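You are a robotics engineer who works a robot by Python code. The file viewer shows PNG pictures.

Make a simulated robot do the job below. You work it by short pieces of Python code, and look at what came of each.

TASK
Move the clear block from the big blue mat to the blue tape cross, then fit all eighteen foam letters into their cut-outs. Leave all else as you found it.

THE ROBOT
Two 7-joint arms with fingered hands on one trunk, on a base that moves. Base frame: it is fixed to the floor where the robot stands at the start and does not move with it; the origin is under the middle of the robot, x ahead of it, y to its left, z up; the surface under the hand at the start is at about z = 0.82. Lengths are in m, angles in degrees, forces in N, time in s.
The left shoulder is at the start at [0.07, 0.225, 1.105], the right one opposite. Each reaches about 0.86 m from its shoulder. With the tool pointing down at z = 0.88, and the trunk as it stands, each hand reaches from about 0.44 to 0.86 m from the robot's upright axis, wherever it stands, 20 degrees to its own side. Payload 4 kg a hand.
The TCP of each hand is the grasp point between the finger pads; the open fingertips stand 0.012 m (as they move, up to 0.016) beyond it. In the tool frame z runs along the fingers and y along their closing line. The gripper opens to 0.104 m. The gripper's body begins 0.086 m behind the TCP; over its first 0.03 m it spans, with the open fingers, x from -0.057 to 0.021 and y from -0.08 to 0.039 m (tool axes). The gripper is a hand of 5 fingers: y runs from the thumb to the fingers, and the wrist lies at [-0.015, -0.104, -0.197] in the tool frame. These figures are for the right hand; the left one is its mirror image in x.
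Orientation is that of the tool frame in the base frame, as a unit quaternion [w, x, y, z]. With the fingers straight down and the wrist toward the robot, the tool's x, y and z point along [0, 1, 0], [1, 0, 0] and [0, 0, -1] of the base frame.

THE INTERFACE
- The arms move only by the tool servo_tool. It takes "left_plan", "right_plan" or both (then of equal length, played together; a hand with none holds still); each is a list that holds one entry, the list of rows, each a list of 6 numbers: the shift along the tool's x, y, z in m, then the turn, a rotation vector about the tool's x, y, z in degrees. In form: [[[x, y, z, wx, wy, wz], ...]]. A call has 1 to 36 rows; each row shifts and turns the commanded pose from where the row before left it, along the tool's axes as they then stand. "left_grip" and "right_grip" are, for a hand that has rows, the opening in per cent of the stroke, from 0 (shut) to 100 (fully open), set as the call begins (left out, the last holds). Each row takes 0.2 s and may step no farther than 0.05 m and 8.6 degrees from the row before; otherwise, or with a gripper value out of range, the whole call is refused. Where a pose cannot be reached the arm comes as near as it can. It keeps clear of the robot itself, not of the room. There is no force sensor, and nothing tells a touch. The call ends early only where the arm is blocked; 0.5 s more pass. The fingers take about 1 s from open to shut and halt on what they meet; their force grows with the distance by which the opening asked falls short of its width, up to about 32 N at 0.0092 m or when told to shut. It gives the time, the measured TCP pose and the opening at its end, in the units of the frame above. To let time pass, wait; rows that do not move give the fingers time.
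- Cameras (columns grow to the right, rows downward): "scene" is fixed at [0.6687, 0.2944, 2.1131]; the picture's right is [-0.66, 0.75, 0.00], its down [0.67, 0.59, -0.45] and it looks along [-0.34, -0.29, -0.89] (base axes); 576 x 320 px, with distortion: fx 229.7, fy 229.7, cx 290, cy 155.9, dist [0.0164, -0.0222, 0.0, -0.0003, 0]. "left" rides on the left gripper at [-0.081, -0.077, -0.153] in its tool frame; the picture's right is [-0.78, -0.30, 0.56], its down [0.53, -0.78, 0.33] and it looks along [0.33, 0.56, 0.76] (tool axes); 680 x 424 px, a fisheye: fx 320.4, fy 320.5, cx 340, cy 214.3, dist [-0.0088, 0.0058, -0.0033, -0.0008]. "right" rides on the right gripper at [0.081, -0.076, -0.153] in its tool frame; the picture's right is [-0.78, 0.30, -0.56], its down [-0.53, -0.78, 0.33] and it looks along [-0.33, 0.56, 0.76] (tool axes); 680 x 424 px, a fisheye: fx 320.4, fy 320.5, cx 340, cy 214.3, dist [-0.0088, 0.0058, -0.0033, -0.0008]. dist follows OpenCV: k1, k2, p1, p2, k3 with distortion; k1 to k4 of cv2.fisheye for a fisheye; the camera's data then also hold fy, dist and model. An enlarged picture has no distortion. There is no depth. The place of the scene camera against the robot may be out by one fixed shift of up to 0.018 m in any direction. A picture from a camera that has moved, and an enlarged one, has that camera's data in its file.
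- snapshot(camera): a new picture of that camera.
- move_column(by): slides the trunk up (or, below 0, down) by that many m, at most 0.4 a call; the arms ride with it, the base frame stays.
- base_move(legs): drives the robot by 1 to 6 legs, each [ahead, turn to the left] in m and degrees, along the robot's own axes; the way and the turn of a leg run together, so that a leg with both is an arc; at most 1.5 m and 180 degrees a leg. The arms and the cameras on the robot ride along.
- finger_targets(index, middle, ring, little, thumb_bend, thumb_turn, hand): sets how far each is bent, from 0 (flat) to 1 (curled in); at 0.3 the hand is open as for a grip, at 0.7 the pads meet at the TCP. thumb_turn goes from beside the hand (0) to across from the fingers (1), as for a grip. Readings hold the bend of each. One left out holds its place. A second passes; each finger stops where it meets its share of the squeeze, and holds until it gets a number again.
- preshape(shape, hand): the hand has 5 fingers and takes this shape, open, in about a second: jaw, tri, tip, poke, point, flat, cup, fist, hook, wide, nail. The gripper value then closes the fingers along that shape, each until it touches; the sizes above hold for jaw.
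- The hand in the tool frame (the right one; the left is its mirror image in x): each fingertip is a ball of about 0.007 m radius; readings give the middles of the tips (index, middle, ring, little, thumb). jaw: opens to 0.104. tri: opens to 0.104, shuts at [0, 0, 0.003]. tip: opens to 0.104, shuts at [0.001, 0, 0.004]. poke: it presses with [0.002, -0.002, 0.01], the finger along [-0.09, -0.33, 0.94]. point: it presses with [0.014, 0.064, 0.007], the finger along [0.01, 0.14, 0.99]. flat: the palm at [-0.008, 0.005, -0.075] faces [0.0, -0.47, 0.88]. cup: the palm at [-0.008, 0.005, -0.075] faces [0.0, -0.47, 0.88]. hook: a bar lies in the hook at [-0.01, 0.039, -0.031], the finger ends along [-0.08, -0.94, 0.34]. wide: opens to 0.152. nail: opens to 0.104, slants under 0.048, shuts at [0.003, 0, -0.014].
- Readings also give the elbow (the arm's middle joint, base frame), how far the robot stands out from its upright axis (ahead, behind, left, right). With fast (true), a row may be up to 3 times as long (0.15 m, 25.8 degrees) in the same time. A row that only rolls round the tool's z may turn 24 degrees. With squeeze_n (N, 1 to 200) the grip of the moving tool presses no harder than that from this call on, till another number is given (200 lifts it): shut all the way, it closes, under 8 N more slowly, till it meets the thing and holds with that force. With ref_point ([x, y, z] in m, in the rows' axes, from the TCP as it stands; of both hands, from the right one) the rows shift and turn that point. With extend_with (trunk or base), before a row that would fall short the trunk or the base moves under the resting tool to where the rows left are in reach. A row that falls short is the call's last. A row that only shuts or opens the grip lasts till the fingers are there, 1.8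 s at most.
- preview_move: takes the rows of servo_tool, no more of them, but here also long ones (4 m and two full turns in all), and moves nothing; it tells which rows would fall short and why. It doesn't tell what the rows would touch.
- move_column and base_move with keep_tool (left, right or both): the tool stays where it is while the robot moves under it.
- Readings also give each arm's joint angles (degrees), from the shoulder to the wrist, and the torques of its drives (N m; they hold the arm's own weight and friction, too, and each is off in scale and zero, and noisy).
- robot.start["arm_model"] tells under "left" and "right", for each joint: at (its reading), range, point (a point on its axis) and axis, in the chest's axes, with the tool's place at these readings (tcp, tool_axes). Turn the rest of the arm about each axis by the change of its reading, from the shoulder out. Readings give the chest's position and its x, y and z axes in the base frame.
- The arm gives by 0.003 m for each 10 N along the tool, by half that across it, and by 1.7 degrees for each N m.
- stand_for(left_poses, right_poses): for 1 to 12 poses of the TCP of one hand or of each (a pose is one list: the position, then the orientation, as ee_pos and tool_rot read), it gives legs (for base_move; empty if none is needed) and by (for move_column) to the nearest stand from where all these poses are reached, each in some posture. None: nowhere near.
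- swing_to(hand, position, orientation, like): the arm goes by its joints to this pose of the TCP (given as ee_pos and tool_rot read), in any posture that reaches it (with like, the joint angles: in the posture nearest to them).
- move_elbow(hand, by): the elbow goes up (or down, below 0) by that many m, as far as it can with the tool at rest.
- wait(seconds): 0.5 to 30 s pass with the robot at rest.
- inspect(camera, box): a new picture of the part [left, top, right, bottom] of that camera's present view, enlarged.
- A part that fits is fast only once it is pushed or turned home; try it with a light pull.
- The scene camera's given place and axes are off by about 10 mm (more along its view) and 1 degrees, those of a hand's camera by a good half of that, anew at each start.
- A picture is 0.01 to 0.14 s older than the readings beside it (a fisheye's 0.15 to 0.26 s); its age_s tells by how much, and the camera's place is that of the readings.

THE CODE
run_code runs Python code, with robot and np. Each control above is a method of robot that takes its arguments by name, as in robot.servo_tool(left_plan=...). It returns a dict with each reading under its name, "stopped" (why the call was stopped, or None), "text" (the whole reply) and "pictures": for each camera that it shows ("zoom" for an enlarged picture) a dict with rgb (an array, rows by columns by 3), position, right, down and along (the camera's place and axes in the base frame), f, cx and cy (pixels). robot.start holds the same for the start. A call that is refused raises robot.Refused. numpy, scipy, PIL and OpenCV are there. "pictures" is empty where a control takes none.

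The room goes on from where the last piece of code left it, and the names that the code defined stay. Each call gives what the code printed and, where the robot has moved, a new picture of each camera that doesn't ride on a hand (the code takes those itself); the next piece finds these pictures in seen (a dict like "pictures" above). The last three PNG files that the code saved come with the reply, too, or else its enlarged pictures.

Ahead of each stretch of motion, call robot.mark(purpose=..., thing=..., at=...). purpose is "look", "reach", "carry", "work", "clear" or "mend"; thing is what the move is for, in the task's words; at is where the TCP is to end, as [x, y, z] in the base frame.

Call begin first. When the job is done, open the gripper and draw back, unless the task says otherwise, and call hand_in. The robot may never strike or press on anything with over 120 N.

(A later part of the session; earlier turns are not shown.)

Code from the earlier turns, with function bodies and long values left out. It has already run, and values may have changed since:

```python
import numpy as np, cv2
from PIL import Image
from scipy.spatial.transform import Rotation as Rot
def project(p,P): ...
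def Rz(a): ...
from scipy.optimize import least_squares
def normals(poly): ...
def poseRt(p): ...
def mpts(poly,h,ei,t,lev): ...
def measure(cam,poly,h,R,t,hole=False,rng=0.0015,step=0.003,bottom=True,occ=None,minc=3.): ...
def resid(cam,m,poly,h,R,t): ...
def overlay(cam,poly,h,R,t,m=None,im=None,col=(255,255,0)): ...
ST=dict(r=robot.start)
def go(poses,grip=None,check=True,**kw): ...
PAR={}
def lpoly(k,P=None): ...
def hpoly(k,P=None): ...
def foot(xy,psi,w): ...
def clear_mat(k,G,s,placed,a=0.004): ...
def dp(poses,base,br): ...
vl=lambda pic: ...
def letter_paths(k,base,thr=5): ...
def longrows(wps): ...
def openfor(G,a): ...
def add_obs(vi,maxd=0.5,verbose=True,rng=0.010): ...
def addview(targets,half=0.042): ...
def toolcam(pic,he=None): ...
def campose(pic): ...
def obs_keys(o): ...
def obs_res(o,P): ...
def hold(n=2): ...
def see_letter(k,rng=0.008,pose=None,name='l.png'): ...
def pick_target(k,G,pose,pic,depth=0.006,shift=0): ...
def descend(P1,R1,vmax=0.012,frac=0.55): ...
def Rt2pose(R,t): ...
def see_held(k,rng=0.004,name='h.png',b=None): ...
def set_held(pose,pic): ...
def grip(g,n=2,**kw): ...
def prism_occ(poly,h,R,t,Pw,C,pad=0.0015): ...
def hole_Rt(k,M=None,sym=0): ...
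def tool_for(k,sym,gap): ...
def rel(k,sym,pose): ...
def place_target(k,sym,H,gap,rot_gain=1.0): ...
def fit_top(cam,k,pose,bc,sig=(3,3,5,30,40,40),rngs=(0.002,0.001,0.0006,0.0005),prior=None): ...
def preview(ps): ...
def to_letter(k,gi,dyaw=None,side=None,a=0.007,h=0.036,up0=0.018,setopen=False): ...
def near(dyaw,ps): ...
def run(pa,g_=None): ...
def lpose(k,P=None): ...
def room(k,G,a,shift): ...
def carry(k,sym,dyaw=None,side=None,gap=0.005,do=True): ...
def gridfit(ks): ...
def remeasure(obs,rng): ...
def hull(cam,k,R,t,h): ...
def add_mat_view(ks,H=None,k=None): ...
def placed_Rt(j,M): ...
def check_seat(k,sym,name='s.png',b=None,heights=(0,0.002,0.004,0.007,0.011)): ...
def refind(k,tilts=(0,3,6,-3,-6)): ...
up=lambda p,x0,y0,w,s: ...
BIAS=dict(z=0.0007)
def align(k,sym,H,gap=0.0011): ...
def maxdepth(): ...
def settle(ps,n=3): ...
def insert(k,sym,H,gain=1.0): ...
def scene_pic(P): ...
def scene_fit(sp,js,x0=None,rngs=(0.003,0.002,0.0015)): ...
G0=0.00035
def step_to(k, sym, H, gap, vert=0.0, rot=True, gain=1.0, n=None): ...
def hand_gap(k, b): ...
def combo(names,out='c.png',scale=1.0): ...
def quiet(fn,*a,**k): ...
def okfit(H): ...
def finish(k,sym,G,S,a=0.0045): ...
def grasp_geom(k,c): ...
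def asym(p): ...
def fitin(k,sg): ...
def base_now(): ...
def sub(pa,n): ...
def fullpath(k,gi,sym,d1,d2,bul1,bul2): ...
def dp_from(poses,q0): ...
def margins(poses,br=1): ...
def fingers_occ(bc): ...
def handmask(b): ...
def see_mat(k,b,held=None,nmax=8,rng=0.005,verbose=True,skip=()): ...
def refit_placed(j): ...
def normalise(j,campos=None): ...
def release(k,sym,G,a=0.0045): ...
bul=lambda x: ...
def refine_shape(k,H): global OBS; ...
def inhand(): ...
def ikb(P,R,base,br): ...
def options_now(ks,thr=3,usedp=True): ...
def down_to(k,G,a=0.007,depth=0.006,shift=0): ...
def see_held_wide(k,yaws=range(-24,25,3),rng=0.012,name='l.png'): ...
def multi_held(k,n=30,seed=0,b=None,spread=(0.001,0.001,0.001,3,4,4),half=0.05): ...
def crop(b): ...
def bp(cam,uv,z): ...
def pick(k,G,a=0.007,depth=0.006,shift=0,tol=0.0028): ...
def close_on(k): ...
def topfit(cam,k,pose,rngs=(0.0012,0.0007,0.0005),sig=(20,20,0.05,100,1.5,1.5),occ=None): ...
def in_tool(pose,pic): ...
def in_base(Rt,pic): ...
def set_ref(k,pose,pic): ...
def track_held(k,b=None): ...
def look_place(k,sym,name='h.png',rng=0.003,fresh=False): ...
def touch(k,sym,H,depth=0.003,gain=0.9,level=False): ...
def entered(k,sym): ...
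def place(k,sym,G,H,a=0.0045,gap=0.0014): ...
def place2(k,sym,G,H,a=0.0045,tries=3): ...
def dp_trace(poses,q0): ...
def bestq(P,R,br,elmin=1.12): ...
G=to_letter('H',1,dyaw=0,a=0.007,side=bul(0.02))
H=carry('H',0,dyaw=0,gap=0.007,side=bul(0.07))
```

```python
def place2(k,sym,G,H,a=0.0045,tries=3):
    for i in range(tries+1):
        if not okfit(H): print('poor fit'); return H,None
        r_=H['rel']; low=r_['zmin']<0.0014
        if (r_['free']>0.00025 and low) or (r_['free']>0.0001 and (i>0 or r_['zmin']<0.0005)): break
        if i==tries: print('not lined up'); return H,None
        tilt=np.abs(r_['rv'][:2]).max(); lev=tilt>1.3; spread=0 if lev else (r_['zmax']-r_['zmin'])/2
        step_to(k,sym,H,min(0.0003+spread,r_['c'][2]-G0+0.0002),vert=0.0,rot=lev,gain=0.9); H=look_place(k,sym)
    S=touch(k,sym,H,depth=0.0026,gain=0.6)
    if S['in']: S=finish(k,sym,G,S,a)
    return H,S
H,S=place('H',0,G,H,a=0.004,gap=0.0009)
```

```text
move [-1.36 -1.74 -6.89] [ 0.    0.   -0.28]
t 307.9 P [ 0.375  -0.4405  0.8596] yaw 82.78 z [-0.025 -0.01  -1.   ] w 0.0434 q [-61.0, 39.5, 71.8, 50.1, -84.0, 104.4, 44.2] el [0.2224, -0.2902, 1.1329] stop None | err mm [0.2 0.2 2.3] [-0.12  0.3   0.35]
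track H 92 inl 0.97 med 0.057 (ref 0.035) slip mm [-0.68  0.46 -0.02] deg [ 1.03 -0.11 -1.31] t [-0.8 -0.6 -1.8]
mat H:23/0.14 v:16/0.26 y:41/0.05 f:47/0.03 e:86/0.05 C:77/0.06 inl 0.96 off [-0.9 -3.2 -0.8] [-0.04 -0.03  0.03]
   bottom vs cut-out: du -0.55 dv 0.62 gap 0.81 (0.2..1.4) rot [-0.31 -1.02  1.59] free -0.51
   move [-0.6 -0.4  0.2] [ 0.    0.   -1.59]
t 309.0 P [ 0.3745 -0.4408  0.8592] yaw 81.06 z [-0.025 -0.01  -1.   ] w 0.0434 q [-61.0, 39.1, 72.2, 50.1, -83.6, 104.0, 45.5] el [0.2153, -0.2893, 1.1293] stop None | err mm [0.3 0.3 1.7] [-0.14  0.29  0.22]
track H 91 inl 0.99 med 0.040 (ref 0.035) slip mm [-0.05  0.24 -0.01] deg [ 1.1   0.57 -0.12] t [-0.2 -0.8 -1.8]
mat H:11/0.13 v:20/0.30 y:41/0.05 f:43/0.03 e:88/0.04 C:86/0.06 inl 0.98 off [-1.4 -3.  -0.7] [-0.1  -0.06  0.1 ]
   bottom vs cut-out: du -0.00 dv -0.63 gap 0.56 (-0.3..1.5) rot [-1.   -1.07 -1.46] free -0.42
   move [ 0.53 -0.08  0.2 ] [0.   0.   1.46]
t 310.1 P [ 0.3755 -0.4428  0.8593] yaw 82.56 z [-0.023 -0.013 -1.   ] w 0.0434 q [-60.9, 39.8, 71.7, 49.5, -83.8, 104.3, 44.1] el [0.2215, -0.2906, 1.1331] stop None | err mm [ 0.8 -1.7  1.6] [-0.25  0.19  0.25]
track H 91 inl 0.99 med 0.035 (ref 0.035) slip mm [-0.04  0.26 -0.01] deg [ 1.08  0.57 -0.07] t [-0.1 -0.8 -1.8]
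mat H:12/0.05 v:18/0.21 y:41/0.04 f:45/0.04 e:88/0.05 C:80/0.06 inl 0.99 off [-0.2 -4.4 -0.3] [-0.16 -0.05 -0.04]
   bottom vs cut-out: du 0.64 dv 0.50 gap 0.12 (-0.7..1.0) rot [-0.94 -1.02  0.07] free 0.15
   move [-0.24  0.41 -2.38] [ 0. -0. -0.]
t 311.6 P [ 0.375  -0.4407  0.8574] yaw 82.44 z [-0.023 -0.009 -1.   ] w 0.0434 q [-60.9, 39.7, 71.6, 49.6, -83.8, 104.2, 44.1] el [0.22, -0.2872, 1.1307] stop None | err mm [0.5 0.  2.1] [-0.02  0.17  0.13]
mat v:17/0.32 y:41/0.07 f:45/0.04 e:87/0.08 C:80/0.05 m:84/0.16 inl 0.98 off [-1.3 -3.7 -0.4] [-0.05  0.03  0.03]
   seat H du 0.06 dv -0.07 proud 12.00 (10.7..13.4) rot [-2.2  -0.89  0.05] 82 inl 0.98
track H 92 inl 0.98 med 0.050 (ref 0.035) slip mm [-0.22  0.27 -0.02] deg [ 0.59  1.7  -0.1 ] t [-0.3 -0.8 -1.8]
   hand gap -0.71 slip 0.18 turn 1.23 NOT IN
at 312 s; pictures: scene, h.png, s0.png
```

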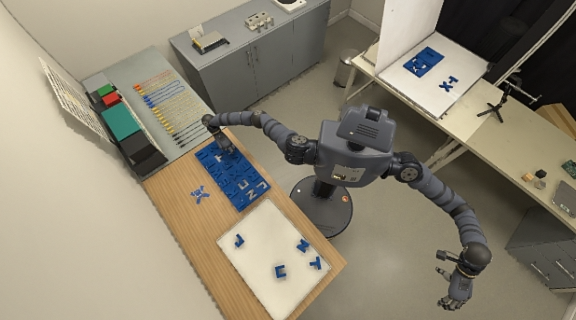

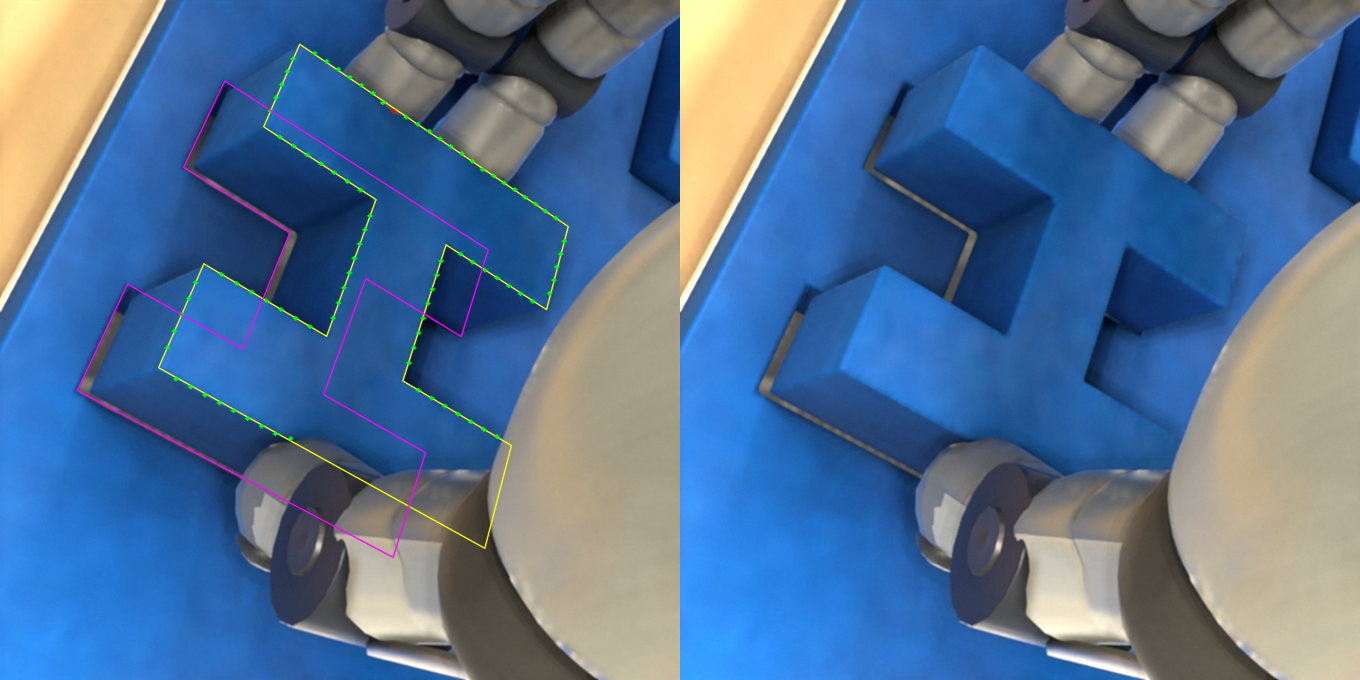

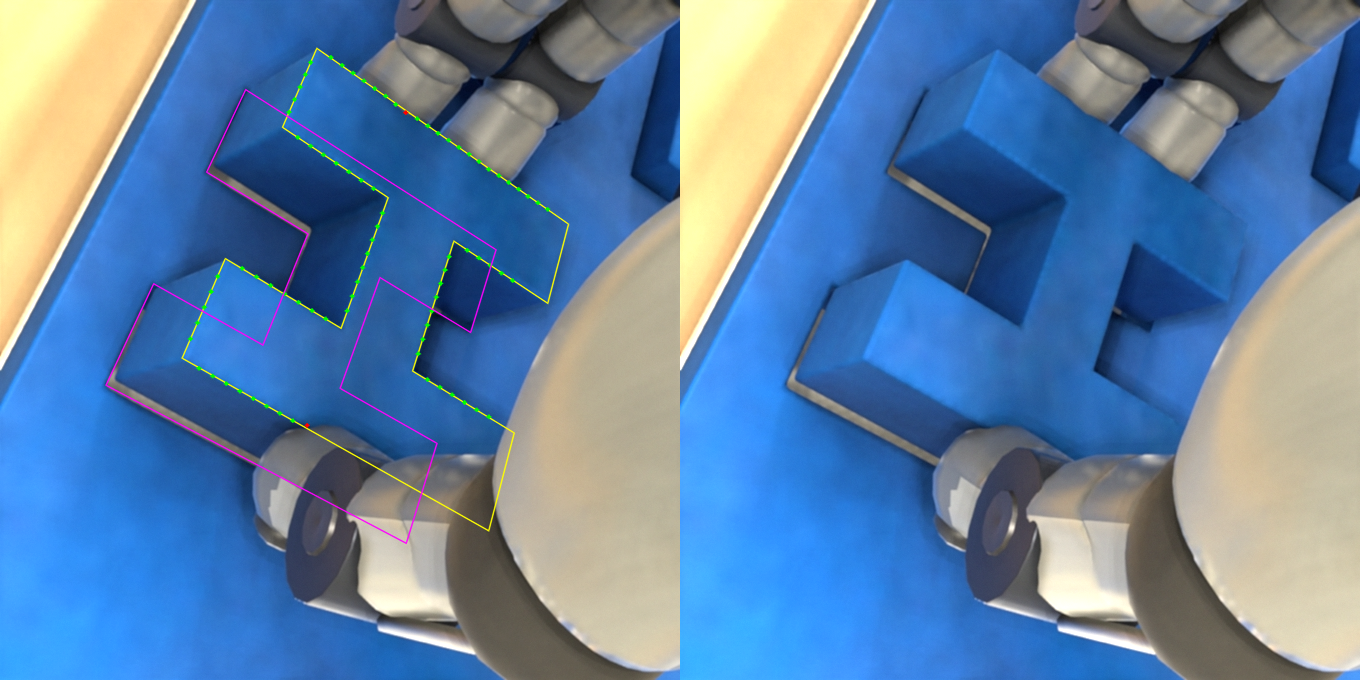

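```python
def slide(k,sym,S,ease=0.0008,gain=1.15):
    Rh_,_=hole_Rt(k,sym=sym); cb=S['c']+Rot.from_rotvec(np.radians(S['rv'])).apply([0,0,-PAR['th'][0]/1000]); dd=-gain*(Rh_@np.array([cb[0],cb[1],0])); dd[2]=0
    P0_=ST['P'].copy(); Rt_=Rz(-np.radians(S['rv'][2])*0.5*(abs(S['rv'][2])>0.5))@ST['R']; print('   slide',np.round(cb[:2]*1000,2),np.round(dd*1000,2))
    robot.mark(purpose='mend',thing='foam letter '+k,at=list(P0_+dd))
    go(settle([(P0_+[0,0,ease]+dd*0.2,ST['R']),(P0_+[0,0,ease]+dd*0.65,Rt_),(P0_+[0,0,ease]+dd,Rt_),(P0_+[0,0,ease*0.4]+dd,Rt_),(P0_+[0,0,-0.0004]+dd,Rt_)],3))
    return entered(k,sym)
S=slide('H',0,S)
if S['in']: S=finish('H',0,G,S,a=0.004)
```

```text
slide [ 0.39 -0.88] [1.07 0.31 0.  ]
t 313.3 P [ 0.3751 -0.4397  0.8576] yaw 82.44 z [-0.023 -0.011 -1.   ] w 0.0434 q [-60.8, 39.7, 71.5, 49.6, -83.8, 104.1, 44.2] el [0.22, -0.2872, 1.1307] stop None | err mm [-0.4  0.7  2.7] [-0.14  0.18  0.13]
mat v:18/0.25 y:41/0.06 f:45/0.05 e:87/0.07 C:80/0.06 m:84/0.15 inl 0.99 off [-1.3 -4.5 -0.5] [-0.04 -0.03 -0.02]
   seat H du -0.17 dv 0.51 proud 11.95 (9.9..14.0) rot [-3.76 -0.91  0.14] 82 inl 0.99
track H 89 inl 0.99 med 0.051 (ref 0.035) slip mm [-0.47  0.04 -0.03] deg [ 0.23  3.17 -0.15] t [-0.6 -1.  -1.8]
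   hand gap -1.13 slip 0.34 turn 1.52 NOT IN
at 313 s; pictures: scene, s0.png
```

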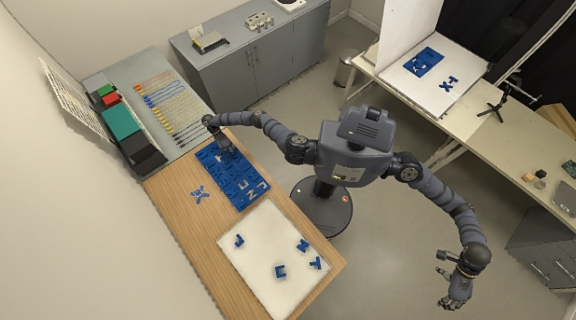

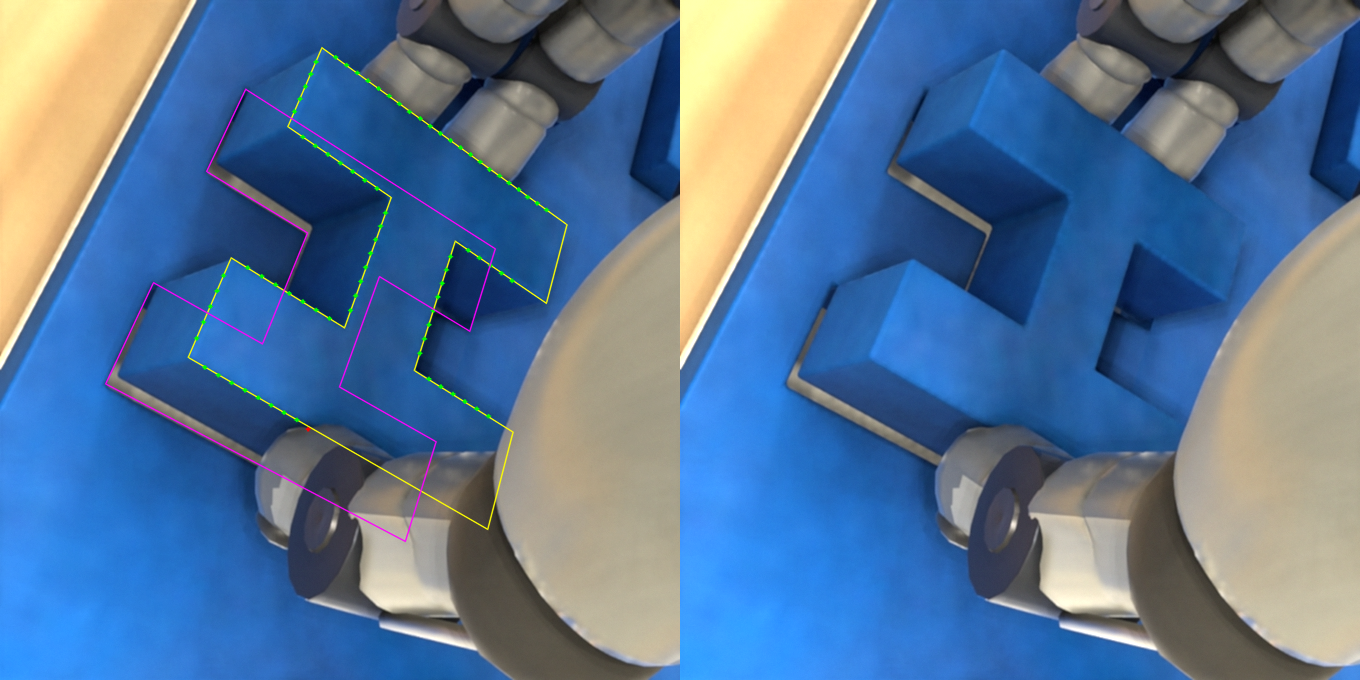

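```python
Rh_,th_=hole_Rt('H'); P0_=ST['P'].copy(); Pc_,Rc_=campose(S['base'])
cb=S['c']+Rot.from_rotvec(np.radians(S['rv'])).apply([0,0,-PAR['th'][0]/1000]); print(cb)
piv=th_+Rh_@cb-Pc_   # from the TCP to the middle of the underside
dR=Rot.from_rotvec(-Rh_@np.radians([S['rv'][0]*0.8,S['rv'][1]*0.5,0])).as_matrix()
dd=Rh_@np.array([-0.5*cb[0],0.0006,0])+piv-dR@piv; print(dd)
robot.mark(purpose='mend',thing='foam letter H',at=list(P0_+[0,0,0.0026]+dd))
go(settle([(P0_+[0,0,0.0015],ST['R']),(P0_+[0,0,0.0026],ST['R']),(P0_+[0,0,0.0026]+dd,dR@ST['R'])]))
p2,p,b=multi_held('H',n=1) if False else (None,None,None)
H=look_place('H',0)
```

```text
[ 0.00017202 -0.00087672  0.0006657 ]
[-3.56009515e-04 -9.88810685e-06  5.79982261e-05]
t 314.6 P [ 0.3751 -0.4392  0.8592] yaw 82.43 z [ 0.034 -0.008 -0.999] w 0.0434 q [-61.1, 38.1, 73.1, 50.7, -82.6, 103.7, 42.5] el [0.2091, -0.2893, 1.1311] stop None | err mm [-0.1  1.2  1.6] [-0.05 -0.    0.14]
track H 89 inl 0.97 med 0.046 (ref 0.035) slip mm [ 0.05 -0.05 -0.05] deg [ 0.56  1.51 -0.05] t [-0.  -1.1 -1.8]
mat H:23/0.14 v:18/0.31 y:41/0.05 f:55/0.03 e:87/0.05 C:71/0.06 inl 0.96 off [-0.7 -5.7 -0.6] [-0.16 -0.08  0.09]
   bottom vs cut-out: du -0.63 dv 0.83 gap 0.85 (0.3..1.4) rot [ 1.29  0.05 -0.09] free -0.10
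at 315 s; pictures: scene, h.png
```

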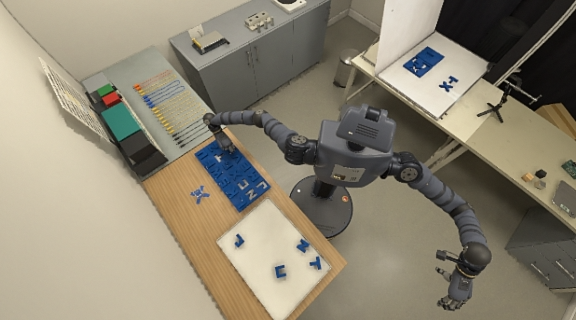

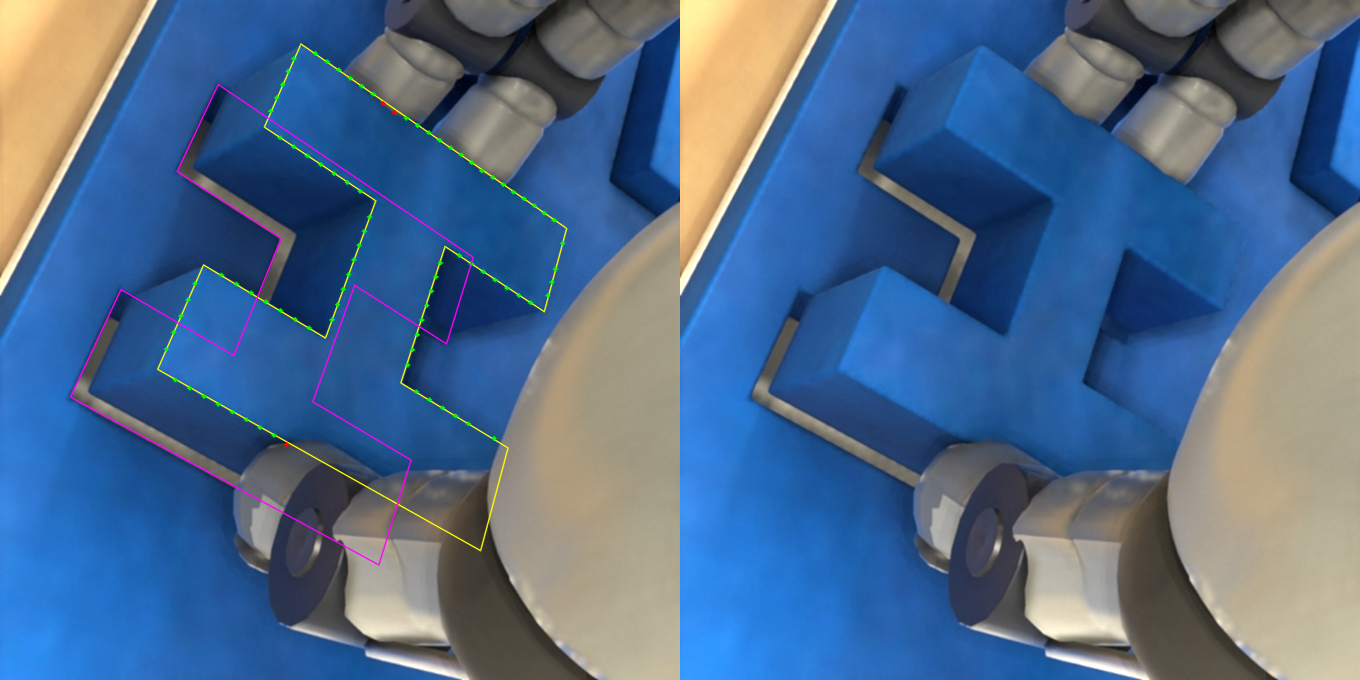

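```python
def touch_uv(k,sym,du,dv,dz,yaw=0):
    Rh_,_=hole_Rt(k,sym=sym); d=Rh_@np.array([du,dv,0])*0.001; d[2]=-dz*0.001; P0_=ST['P'].copy(); Rt=Rz(np.radians(yaw))@ST['R']
    robot.mark(purpose='carry',thing='foam letter '+k,at=list(P0_+d))
    go(settle([(P0_+d*[1,1,0.05],Rt),(P0_+d*[1,1,0.25],Rt),(P0_+d*[1,1,0.6],Rt),(P0_+d,Rt)],3))
    return entered(k,sym)
S=touch_uv('H',0,0.5,-0.15,3.4)
if S['in']: S=finish('H',0,G,S,a=0.004)
```

```text
t 316.1 P [ 0.3753 -0.441   0.8567] yaw 82.43 z [ 0.034 -0.008 -0.999] w 0.0435 q [-60.8, 38.4, 72.7, 49.9, -82.7, 103.6, 42.0] el [0.2125, -0.2884, 1.131] stop None | err mm [ 0.3 -0.1  2.5] [-0.05 -0.    0.14]
mat v:18/0.31 y:41/0.04 f:53/0.04 e:87/0.07 C:71/0.07 m:83/0.17 inl 0.95 off [-1.2 -5.1 -0.9] [-0.09 -0.03  0.02]
   seat H du 0.06 dv -0.42 proud 11.79 (10.3..13.3) rot [ 3.09 -0.27 -0.17] 81 inl 0.98
track H 91 inl 0.98 med 0.048 (ref 0.035) slip mm [-0.01  0.14 -0.05] deg [ 0.3  -0.47  0.1 ] t [-0.1 -0.9 -1.8]
   hand gap -1.03 slip 0.20 turn 2.00 NOT IN
at 316 s; pictures: scene, s0.png
```

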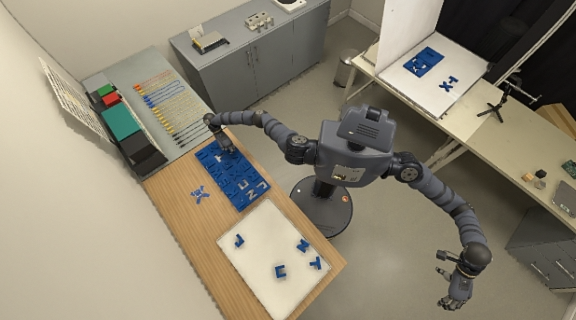

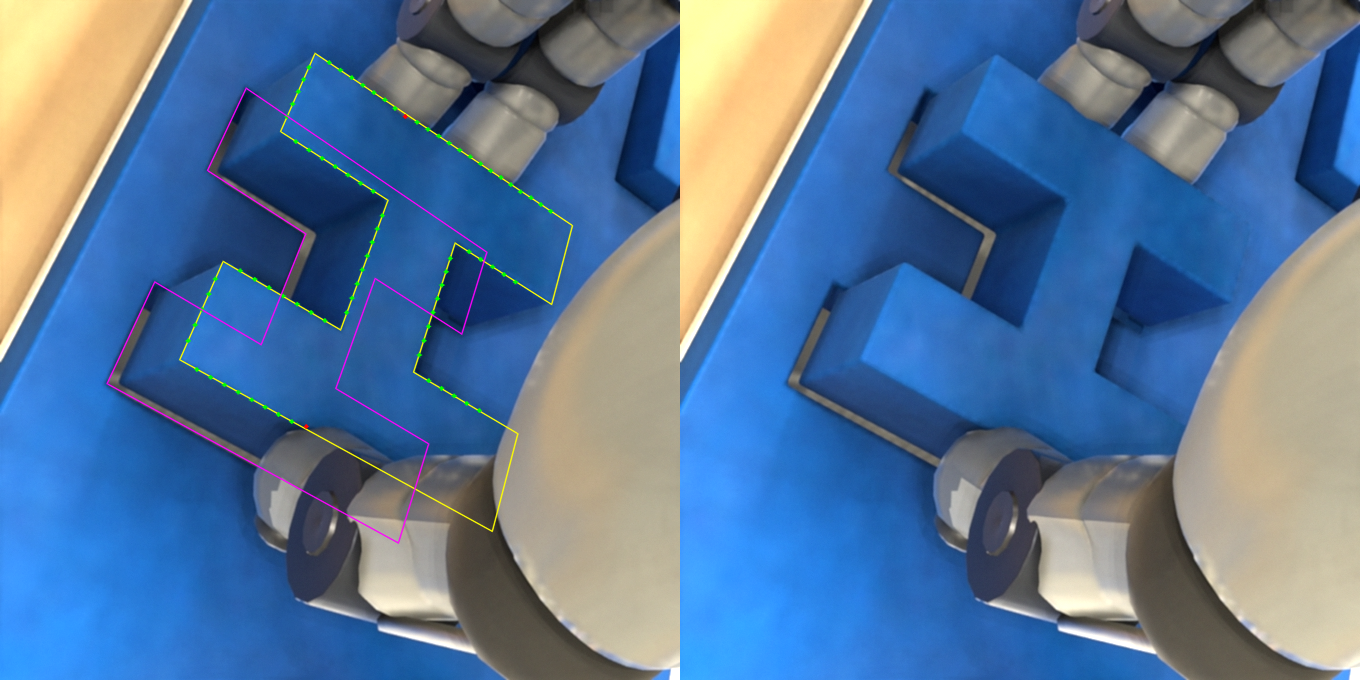

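```python
Rh_,th_=hole_Rt('H'); P0_=ST['P'].copy(); dd=Rh_@np.array([0.0,-0.00065,0]); dd[2]=0
robot.mark(purpose='mend',thing='foam letter H',at=list(P0_+[0,0,0.002]+dd))
go(settle([(P0_+[0,0,0.0014],ST['R']),(P0_+[0,0,0.0024],ST['R']),(P0_+[0,0,0.0024]+dd,ST['R']),(P0_+[0,0,0.0019]+dd,ST['R'])]))
H=look_place('H',0)
```

```text
t 317.6 P [ 0.375  -0.441   0.8569] yaw 82.43 z [ 0.034 -0.008 -0.999] w 0.0435 q [-61.0, 38.2, 72.8, 50.1, -82.6, 103.6, 42.0] el [0.2125, -0.2892, 1.1337] stop None | err mm [ 0.7 -0.2  0.8] [-0.05 -0.    0.14]
track H 90 inl 0.97 med 0.036 (ref 0.035) slip mm [-0.    0.1  -0.06] deg [ 0.3  -0.47 -0.04] t [-0.1 -0.9 -1.8]
mat H:23/0.11 v:10/0.30 y:41/0.04 f:53/0.05 e:87/0.06 C:71/0.08 inl 0.97 off [-1.2 -5.1 -1. ] [-0.07 -0.05  0.04]
   bottom vs cut-out: du -0.45 dv 0.97 gap -0.29 (-1.9..1.3) rot [ 3.25  0.31 -0.06] free -0.18
at 318 s; pictures: scene, h.png
```

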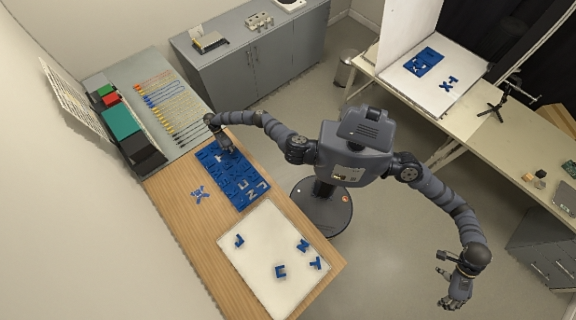

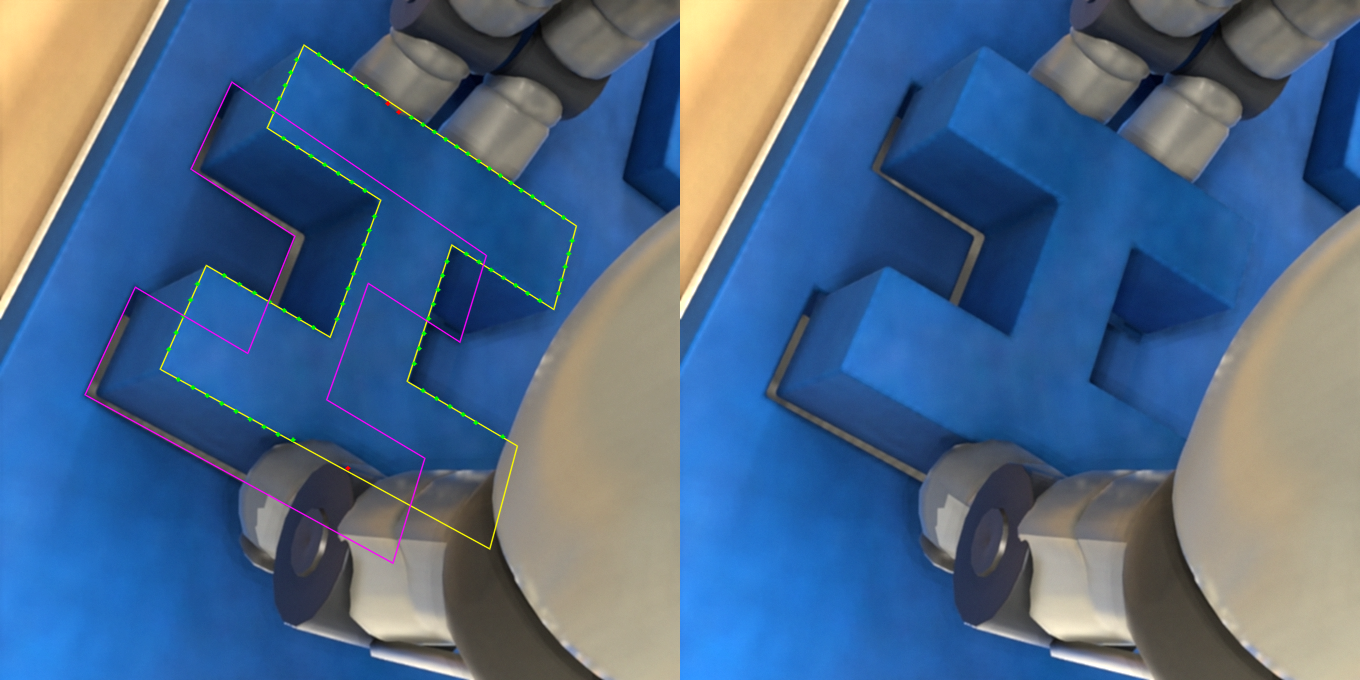

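```python
Rh_,th_=hole_Rt('H'); P0_=ST['P'].copy(); dR=Rot.from_rotvec(-Rh_@np.radians([3.0,0,0])).as_matrix(); dd=Rh_@np.array([0.00025,0.0002,0]); dd[2]=0.0011
robot.mark(purpose='mend',thing='foam letter H',at=list(P0_+dd))
half=Rot.from_rotvec(-Rh_@np.radians([1.2,0,0])).as_matrix()
go(settle([(P0_+dd,half@ST['R']),(P0_+dd,dR@ST['R'])]))
H=look_place('H',0)
```

```text
t 318.8 P [ 0.3746 -0.4417  0.8572] yaw 82.21 z [-0.022  0.001 -1.   ] w 0.0427 q [-61.0, 40.2, 71.2, 48.5, -83.1, 104.5, 43.7] el [0.222, -0.2906, 1.1337] stop None | err mm [ 0.1 -0.6  0. ] [ 0.1   0.2  -0.09]
track H 92 inl 0.96 med 0.039 (ref 0.035) slip mm [-0.08  0.12 -0.06] deg [ 1.16 -0.58 -1.22] t [-0.2 -0.9 -1.9]
mat H:18/0.22 v:17/0.16 y:46/0.06 f:45/0.04 e:86/0.08 C:77/0.07 inl 0.95 off [-1.1 -3.8  0.5] [-0.14  0.04 -0.03]
   bottom vs cut-out: du 0.21 dv 0.24 gap -0.34 (-0.6..-0.1) rot [ 0.13 -0.46  1.06] free 0.09
at 319 s; pictures: scene, h.png
```

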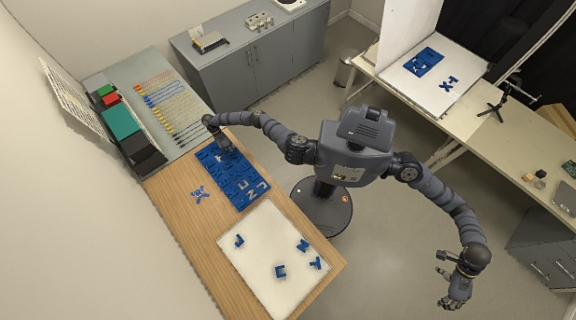

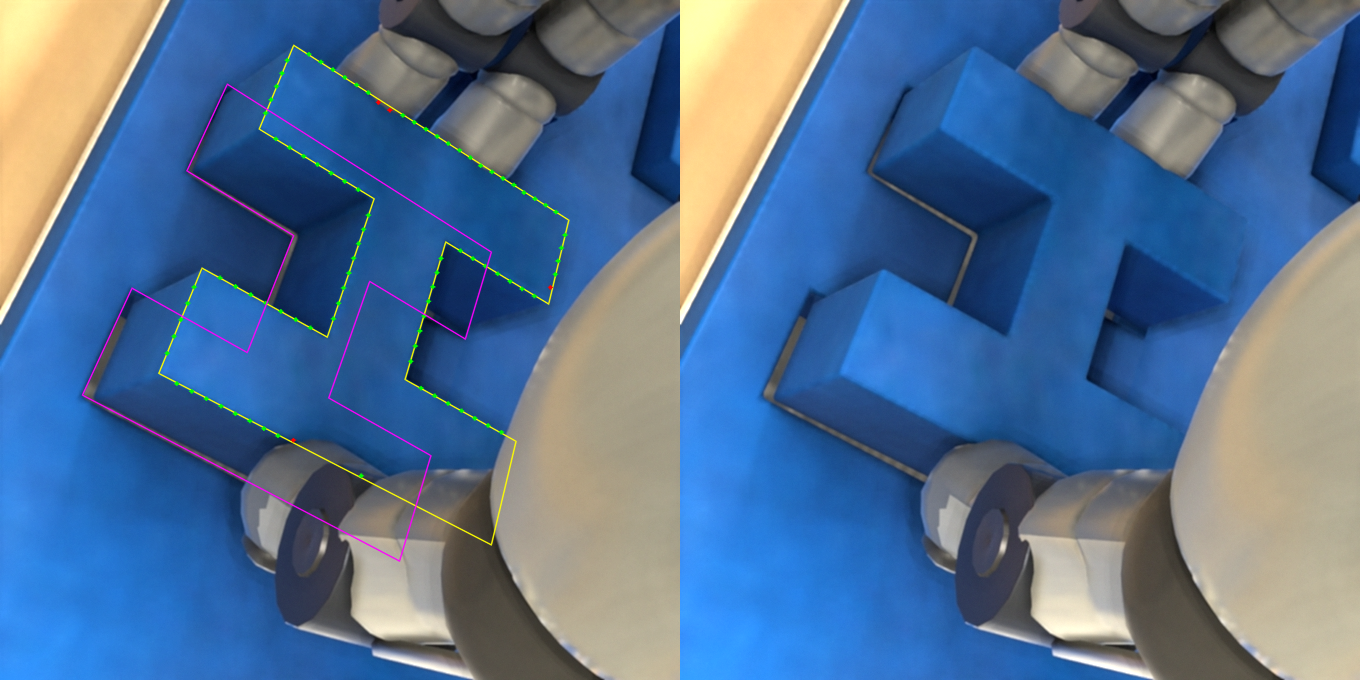

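```python
P0_=ST['P'].copy()
robot.mark(purpose='mend',thing='foam letter H',at=list(P0_+[0,0,0.0014]))
go(settle([(P0_+[0,0,0.0014],ST['R'])]))
H=look_place('H',0)
if H['rel']['free']>0.0003:
    robot.mark(purpose='carry',thing='foam letter H',at=list(ST['P']-[0,0,0.01]))
    S=touch('H',0,H,depth=0.003,gain=0.6)
    if S['in']: S=finish('H',0,G,S,a=0.004)
```

```text
t 319.7 P [ 0.3739 -0.4415  0.8607] yaw 82.43 z [-0.022 -0.001 -1.   ] w 0.0429 q [-61.2, 40.0, 71.4, 48.9, -83.0, 104.6, 43.9] el [0.2199, -0.2921, 1.1368] stop None | err mm [-0.6 -0.4  2.1] [-0.01  0.21  0.14]
track H 92 inl 0.98 med 0.040 (ref 0.035) slip mm [-0.16  0.05 -0.06] deg [ 1.28  0.54 -1.13] t [-0.3 -1.  -1.9]
mat H:12/0.17 v:16/0.21 y:41/0.06 f:45/0.03 e:87/0.05 C:75/0.06 inl 0.98 off [-1.5 -4.1 -0.7] [ 0.01 -0.02  0.08]
   bottom vs cut-out: du 0.24 dv -0.44 gap 1.43 (0.7..2.2) rot [-1.03 -0.66  1.01] free -0.05
at 320 s; pictures: scene, h.png
```

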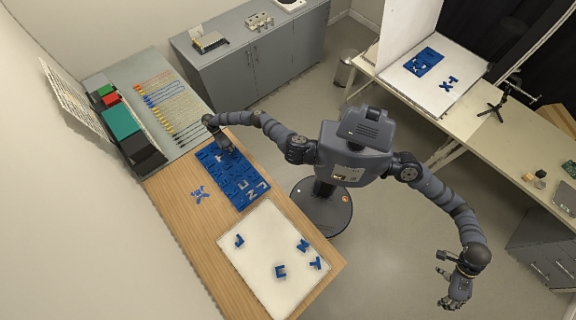

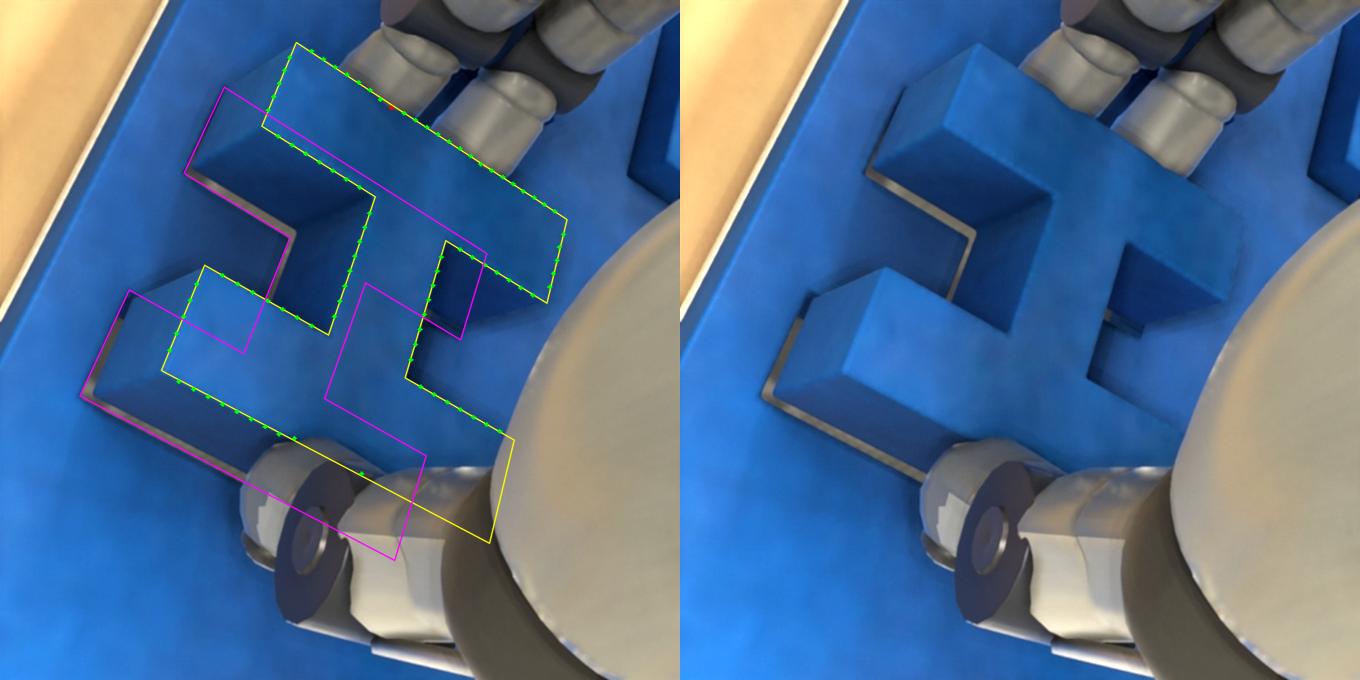

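```python
def polarfit(cam,k,pose,sig=(20,20,0.6,100,15,15),rngs=(0.0007,0.0005,0.0004)):
    h=PAR['th'][0]/1000; p0=np.array(pose,float); pose=p0.copy(); sig=np.array(sig,float); poly=lpoly(k); nn,_=normals(poly)
    for rng in rngs:
        R,t=poseRt(pose); m=measure(cam,poly,h,R,t,rng=rng,step=0.0015)
        Pw=mpts(poly,h,m['ei'],m['t'],m['lev'])@R.T+t; out=project(cam,Pw+np.c_[nn[m['ei']],np.zeros(len(Pw))]@R.T*0.001)-project(cam,Pw); sg=(out*m['n']).sum(1)>0
        co=np.where(sg[:,None],m['cb'],m['ca']); ci=np.where(sg[:,None],m['ca'],m['cb'])
        keep=(m['lev']==0)|(co[:,0]-ci[:,0]>12); m={a:v[keep] for a,v in m.items()}
        f=lambda x:np.r_[resid(cam,m,poly,h,*poseRt(p0+x/1000)),0.3*x/sig]
        pose=p0+least_squares(f,(pose-p0)*1000,loss='cauchy',f_scale=0.12).x/1000
    return pose,m,resid(cam,m,poly,h,*poseRt(pose))
def look_full(k,sym):
    H=track_held(k); p2,m,rr=polarfit(H['cam'],k,H['pose'])
    print('full',len(rr),'lower',int((m['lev']>0).sum()),'inl %.2f'%(np.abs(rr)<0.25).mean(),'vs track',np.round((p2-H['pose'])[:3]*1000,2),np.degrees(p2-H['pose'])[3:].round(2))
    H['pose']=p2; H['im']=overlay(H['cam'],lpoly(k),PAR['th'][0]/1000,*poseRt(p2),m)
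    items,inl,n=see_mat(k,H['base'],H['pose'])
    d=H['pose'][:3]-H['cam']['position']; H['raw']=H['pose'].copy(); H['pose'][:3]+=d/abs(d[2])*BIAS['z']; set_held(H['pose'],H['pic'])
    H['rel']=rel(k,sym,H['pose']); H['minl']=inl; H['mn']=n
    im=overlay(H['cam'],hpoly(k),0,*hole_Rt(k),im=H['im'],col=(255,0,255)); Image.fromarray(np.hstack([im,np.clip(H['pic']['rgb']*1.5,0,255).astype(np.uint8)])).save('h.png')
    return H
H=look_full('H',0); H=look_full('H',0)
```

```text
track H 92 inl 0.99 med 0.044 (ref 0.035) slip mm [-0.16  0.04 -0.07] deg [ 1.26  0.54 -1.14] t [-0.3 -1.  -1.9]
full 164 lower 38 inl 0.98 vs track [-0.02 -0.03  0.  ] [0.06 0.44 0.11]
mat H:13/0.19 v:16/0.19 y:41/0.06 f:45/0.03 e:87/0.07 C:75/0.06 inl 0.98 off [-1.5 -4.1 -0.6] [-0.   -0.    0.09]
   bottom vs cut-out: du 0.10 dv -0.51 gap 1.37 (0.8..2.0) rot [-1.17 -0.21  1.06] free -0.14
track H 92 inl 0.98 med 0.037 (ref 0.035) slip mm [-0.16  0.04 -0.07] deg [ 1.25  0.55 -1.14] t [-0.3 -1.  -1.9]
full 164 lower 38 inl 0.98 vs track [-0.02 -0.03  0.  ] [0.06 0.42 0.1 ]
mat H:13/0.18 v:16/0.20 y:41/0.05 f:45/0.03 e:87/0.07 C:75/0.05 inl 0.98 off [-1.5 -4.1 -0.6] [-0.   -0.    0.09]
   bottom vs cut-out: du 0.10 dv -0.51 gap 1.38 (0.8..2.0) rot [-1.17 -0.21  1.06] free -0.14
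at 320 s; pictures: h.png
```

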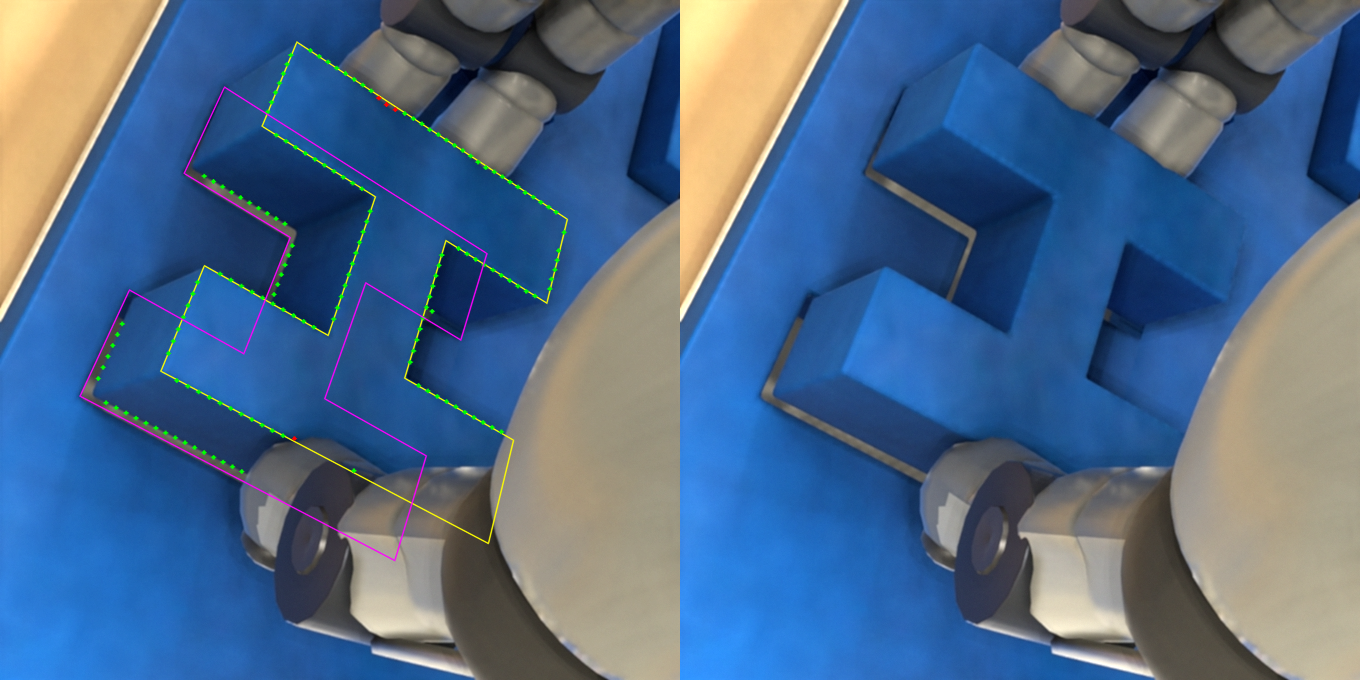

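```python
robot.mark(purpose='carry',thing='foam letter H',at=list(ST['P']-[0,0,0.011]))
step_to('H',0,H,0.0004,vert=0,rot=True,gain=0.9); H=look_full('H',0)
if H['rel']['free']>0.00025:
    S=touch('H',0,H,depth=0.003,gain=0.6)
    if S['in']: S=finish('H',0,G,S,a=0.004)
```

```text
move [ 0.12  0.01 -0.63] [ 0.05 -1.19 -1.06]
t 320.8 P [ 0.3758 -0.4414  0.8596] yaw 81.40 z [-0.002  0.    -1.   ] w 0.0431 q [-61.2, 39.3, 72.1, 49.4, -82.6, 104.0, 44.1] el [0.2189, -0.2904, 1.1334] stop None | err mm [ 1.2 -0.3  1.6] [-0.04  0.25  0.16]
track H 90 inl 0.98 med 0.042 (ref 0.035) slip mm [ 0.38 -0.02 -0.07] deg [ 1.22  0.56 -0.05] t [ 0.3 -1.1 -1.9]
full 162 lower 37 inl 0.98 vs track [-0.   -0.01 -0.04] [0.11 0.51 0.19]
mat H:23/0.13 v:21/0.36 y:41/0.03 f:44/0.05 e:88/0.04 C:80/0.06 inl 0.95 off [-0.6 -3.6  0. ] [-0.06 -0.11  0.03]
   bottom vs cut-out: du 0.10 dv 0.30 gap 1.34 (1.2..1.5) rot [-0.19 -0.09 -0.98] free 0.06
at 321 s; pictures: scene, h.png
```

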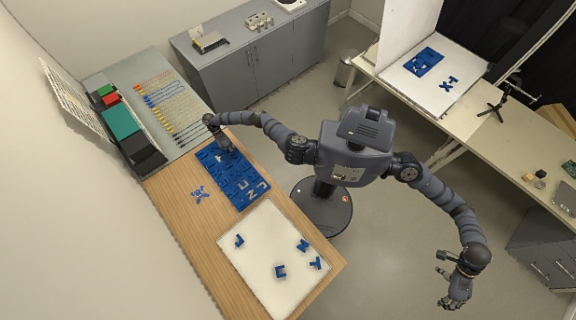

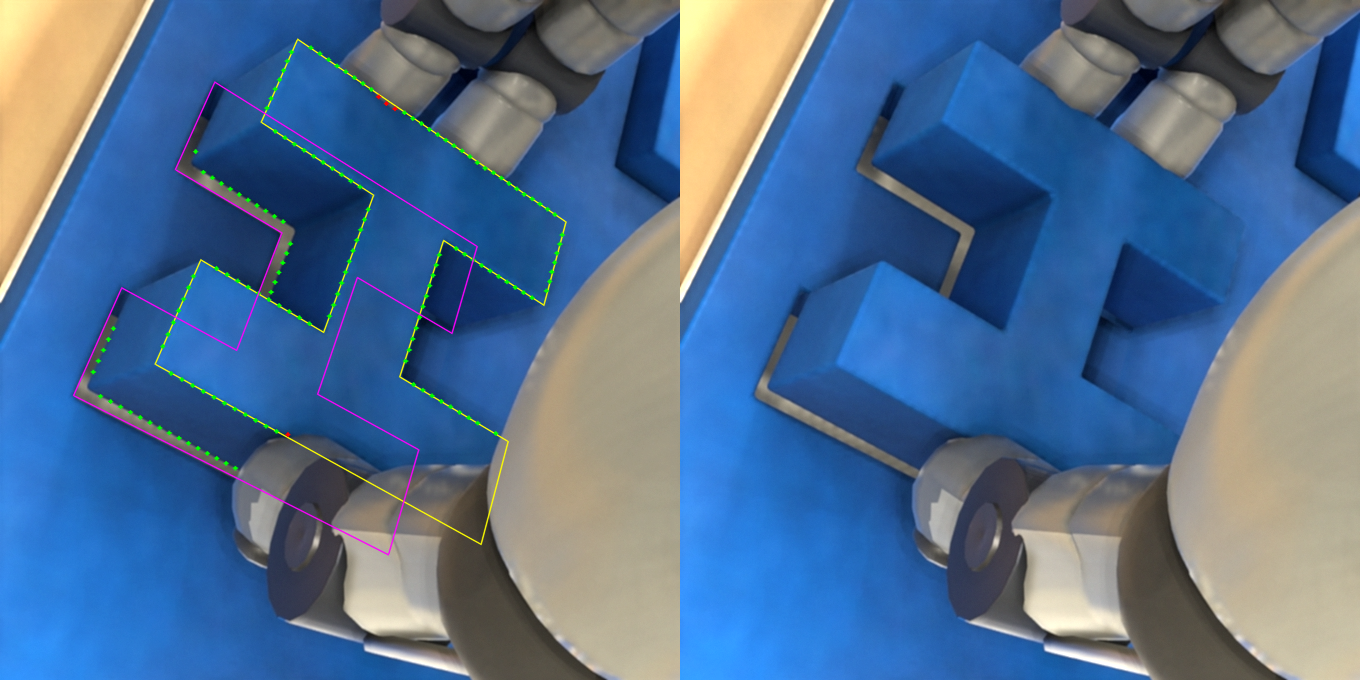

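```python
S=touch_uv('H',0,-0.05,-0.5,4.2,yaw=0.5)
if S['in']: S=finish('H',0,G,S,a=0.004)
```

```text
t 322.3 P [ 0.375  -0.4418  0.8577] yaw 81.85 z [-0.004  0.    -1.   ] w 0.0432 q [-60.4, 39.4, 72.7, 49.0, -83.9, 104.8, 43.6] el [0.217, -0.2899, 1.1287] stop None | err mm [ 0.9 -0.8  3.9] [-0.03  0.36  0.12]
mat v:18/0.25 y:41/0.06 f:45/0.04 e:88/0.07 C:77/0.06 m:84/0.16 inl 1.00 off [-0.8 -3.7 -0.1] [-0.11 -0.06  0.04]
   seat H du 0.47 dv -0.01 proud 11.75 (10.3..13.2) rot [-3.03 -0.3  -0.6 ] 84 inl 0.98
track H 91 inl 0.98 med 0.047 (ref 0.035) slip mm [ 0.05  0.01 -0.08] deg [ 0.43  3.67 -0.05] t [-0.1 -1.  -1.9]
   hand gap -1.07 slip 0.33 turn 3.21 NOT IN
at 322 s; pictures: scene, s0.png
```

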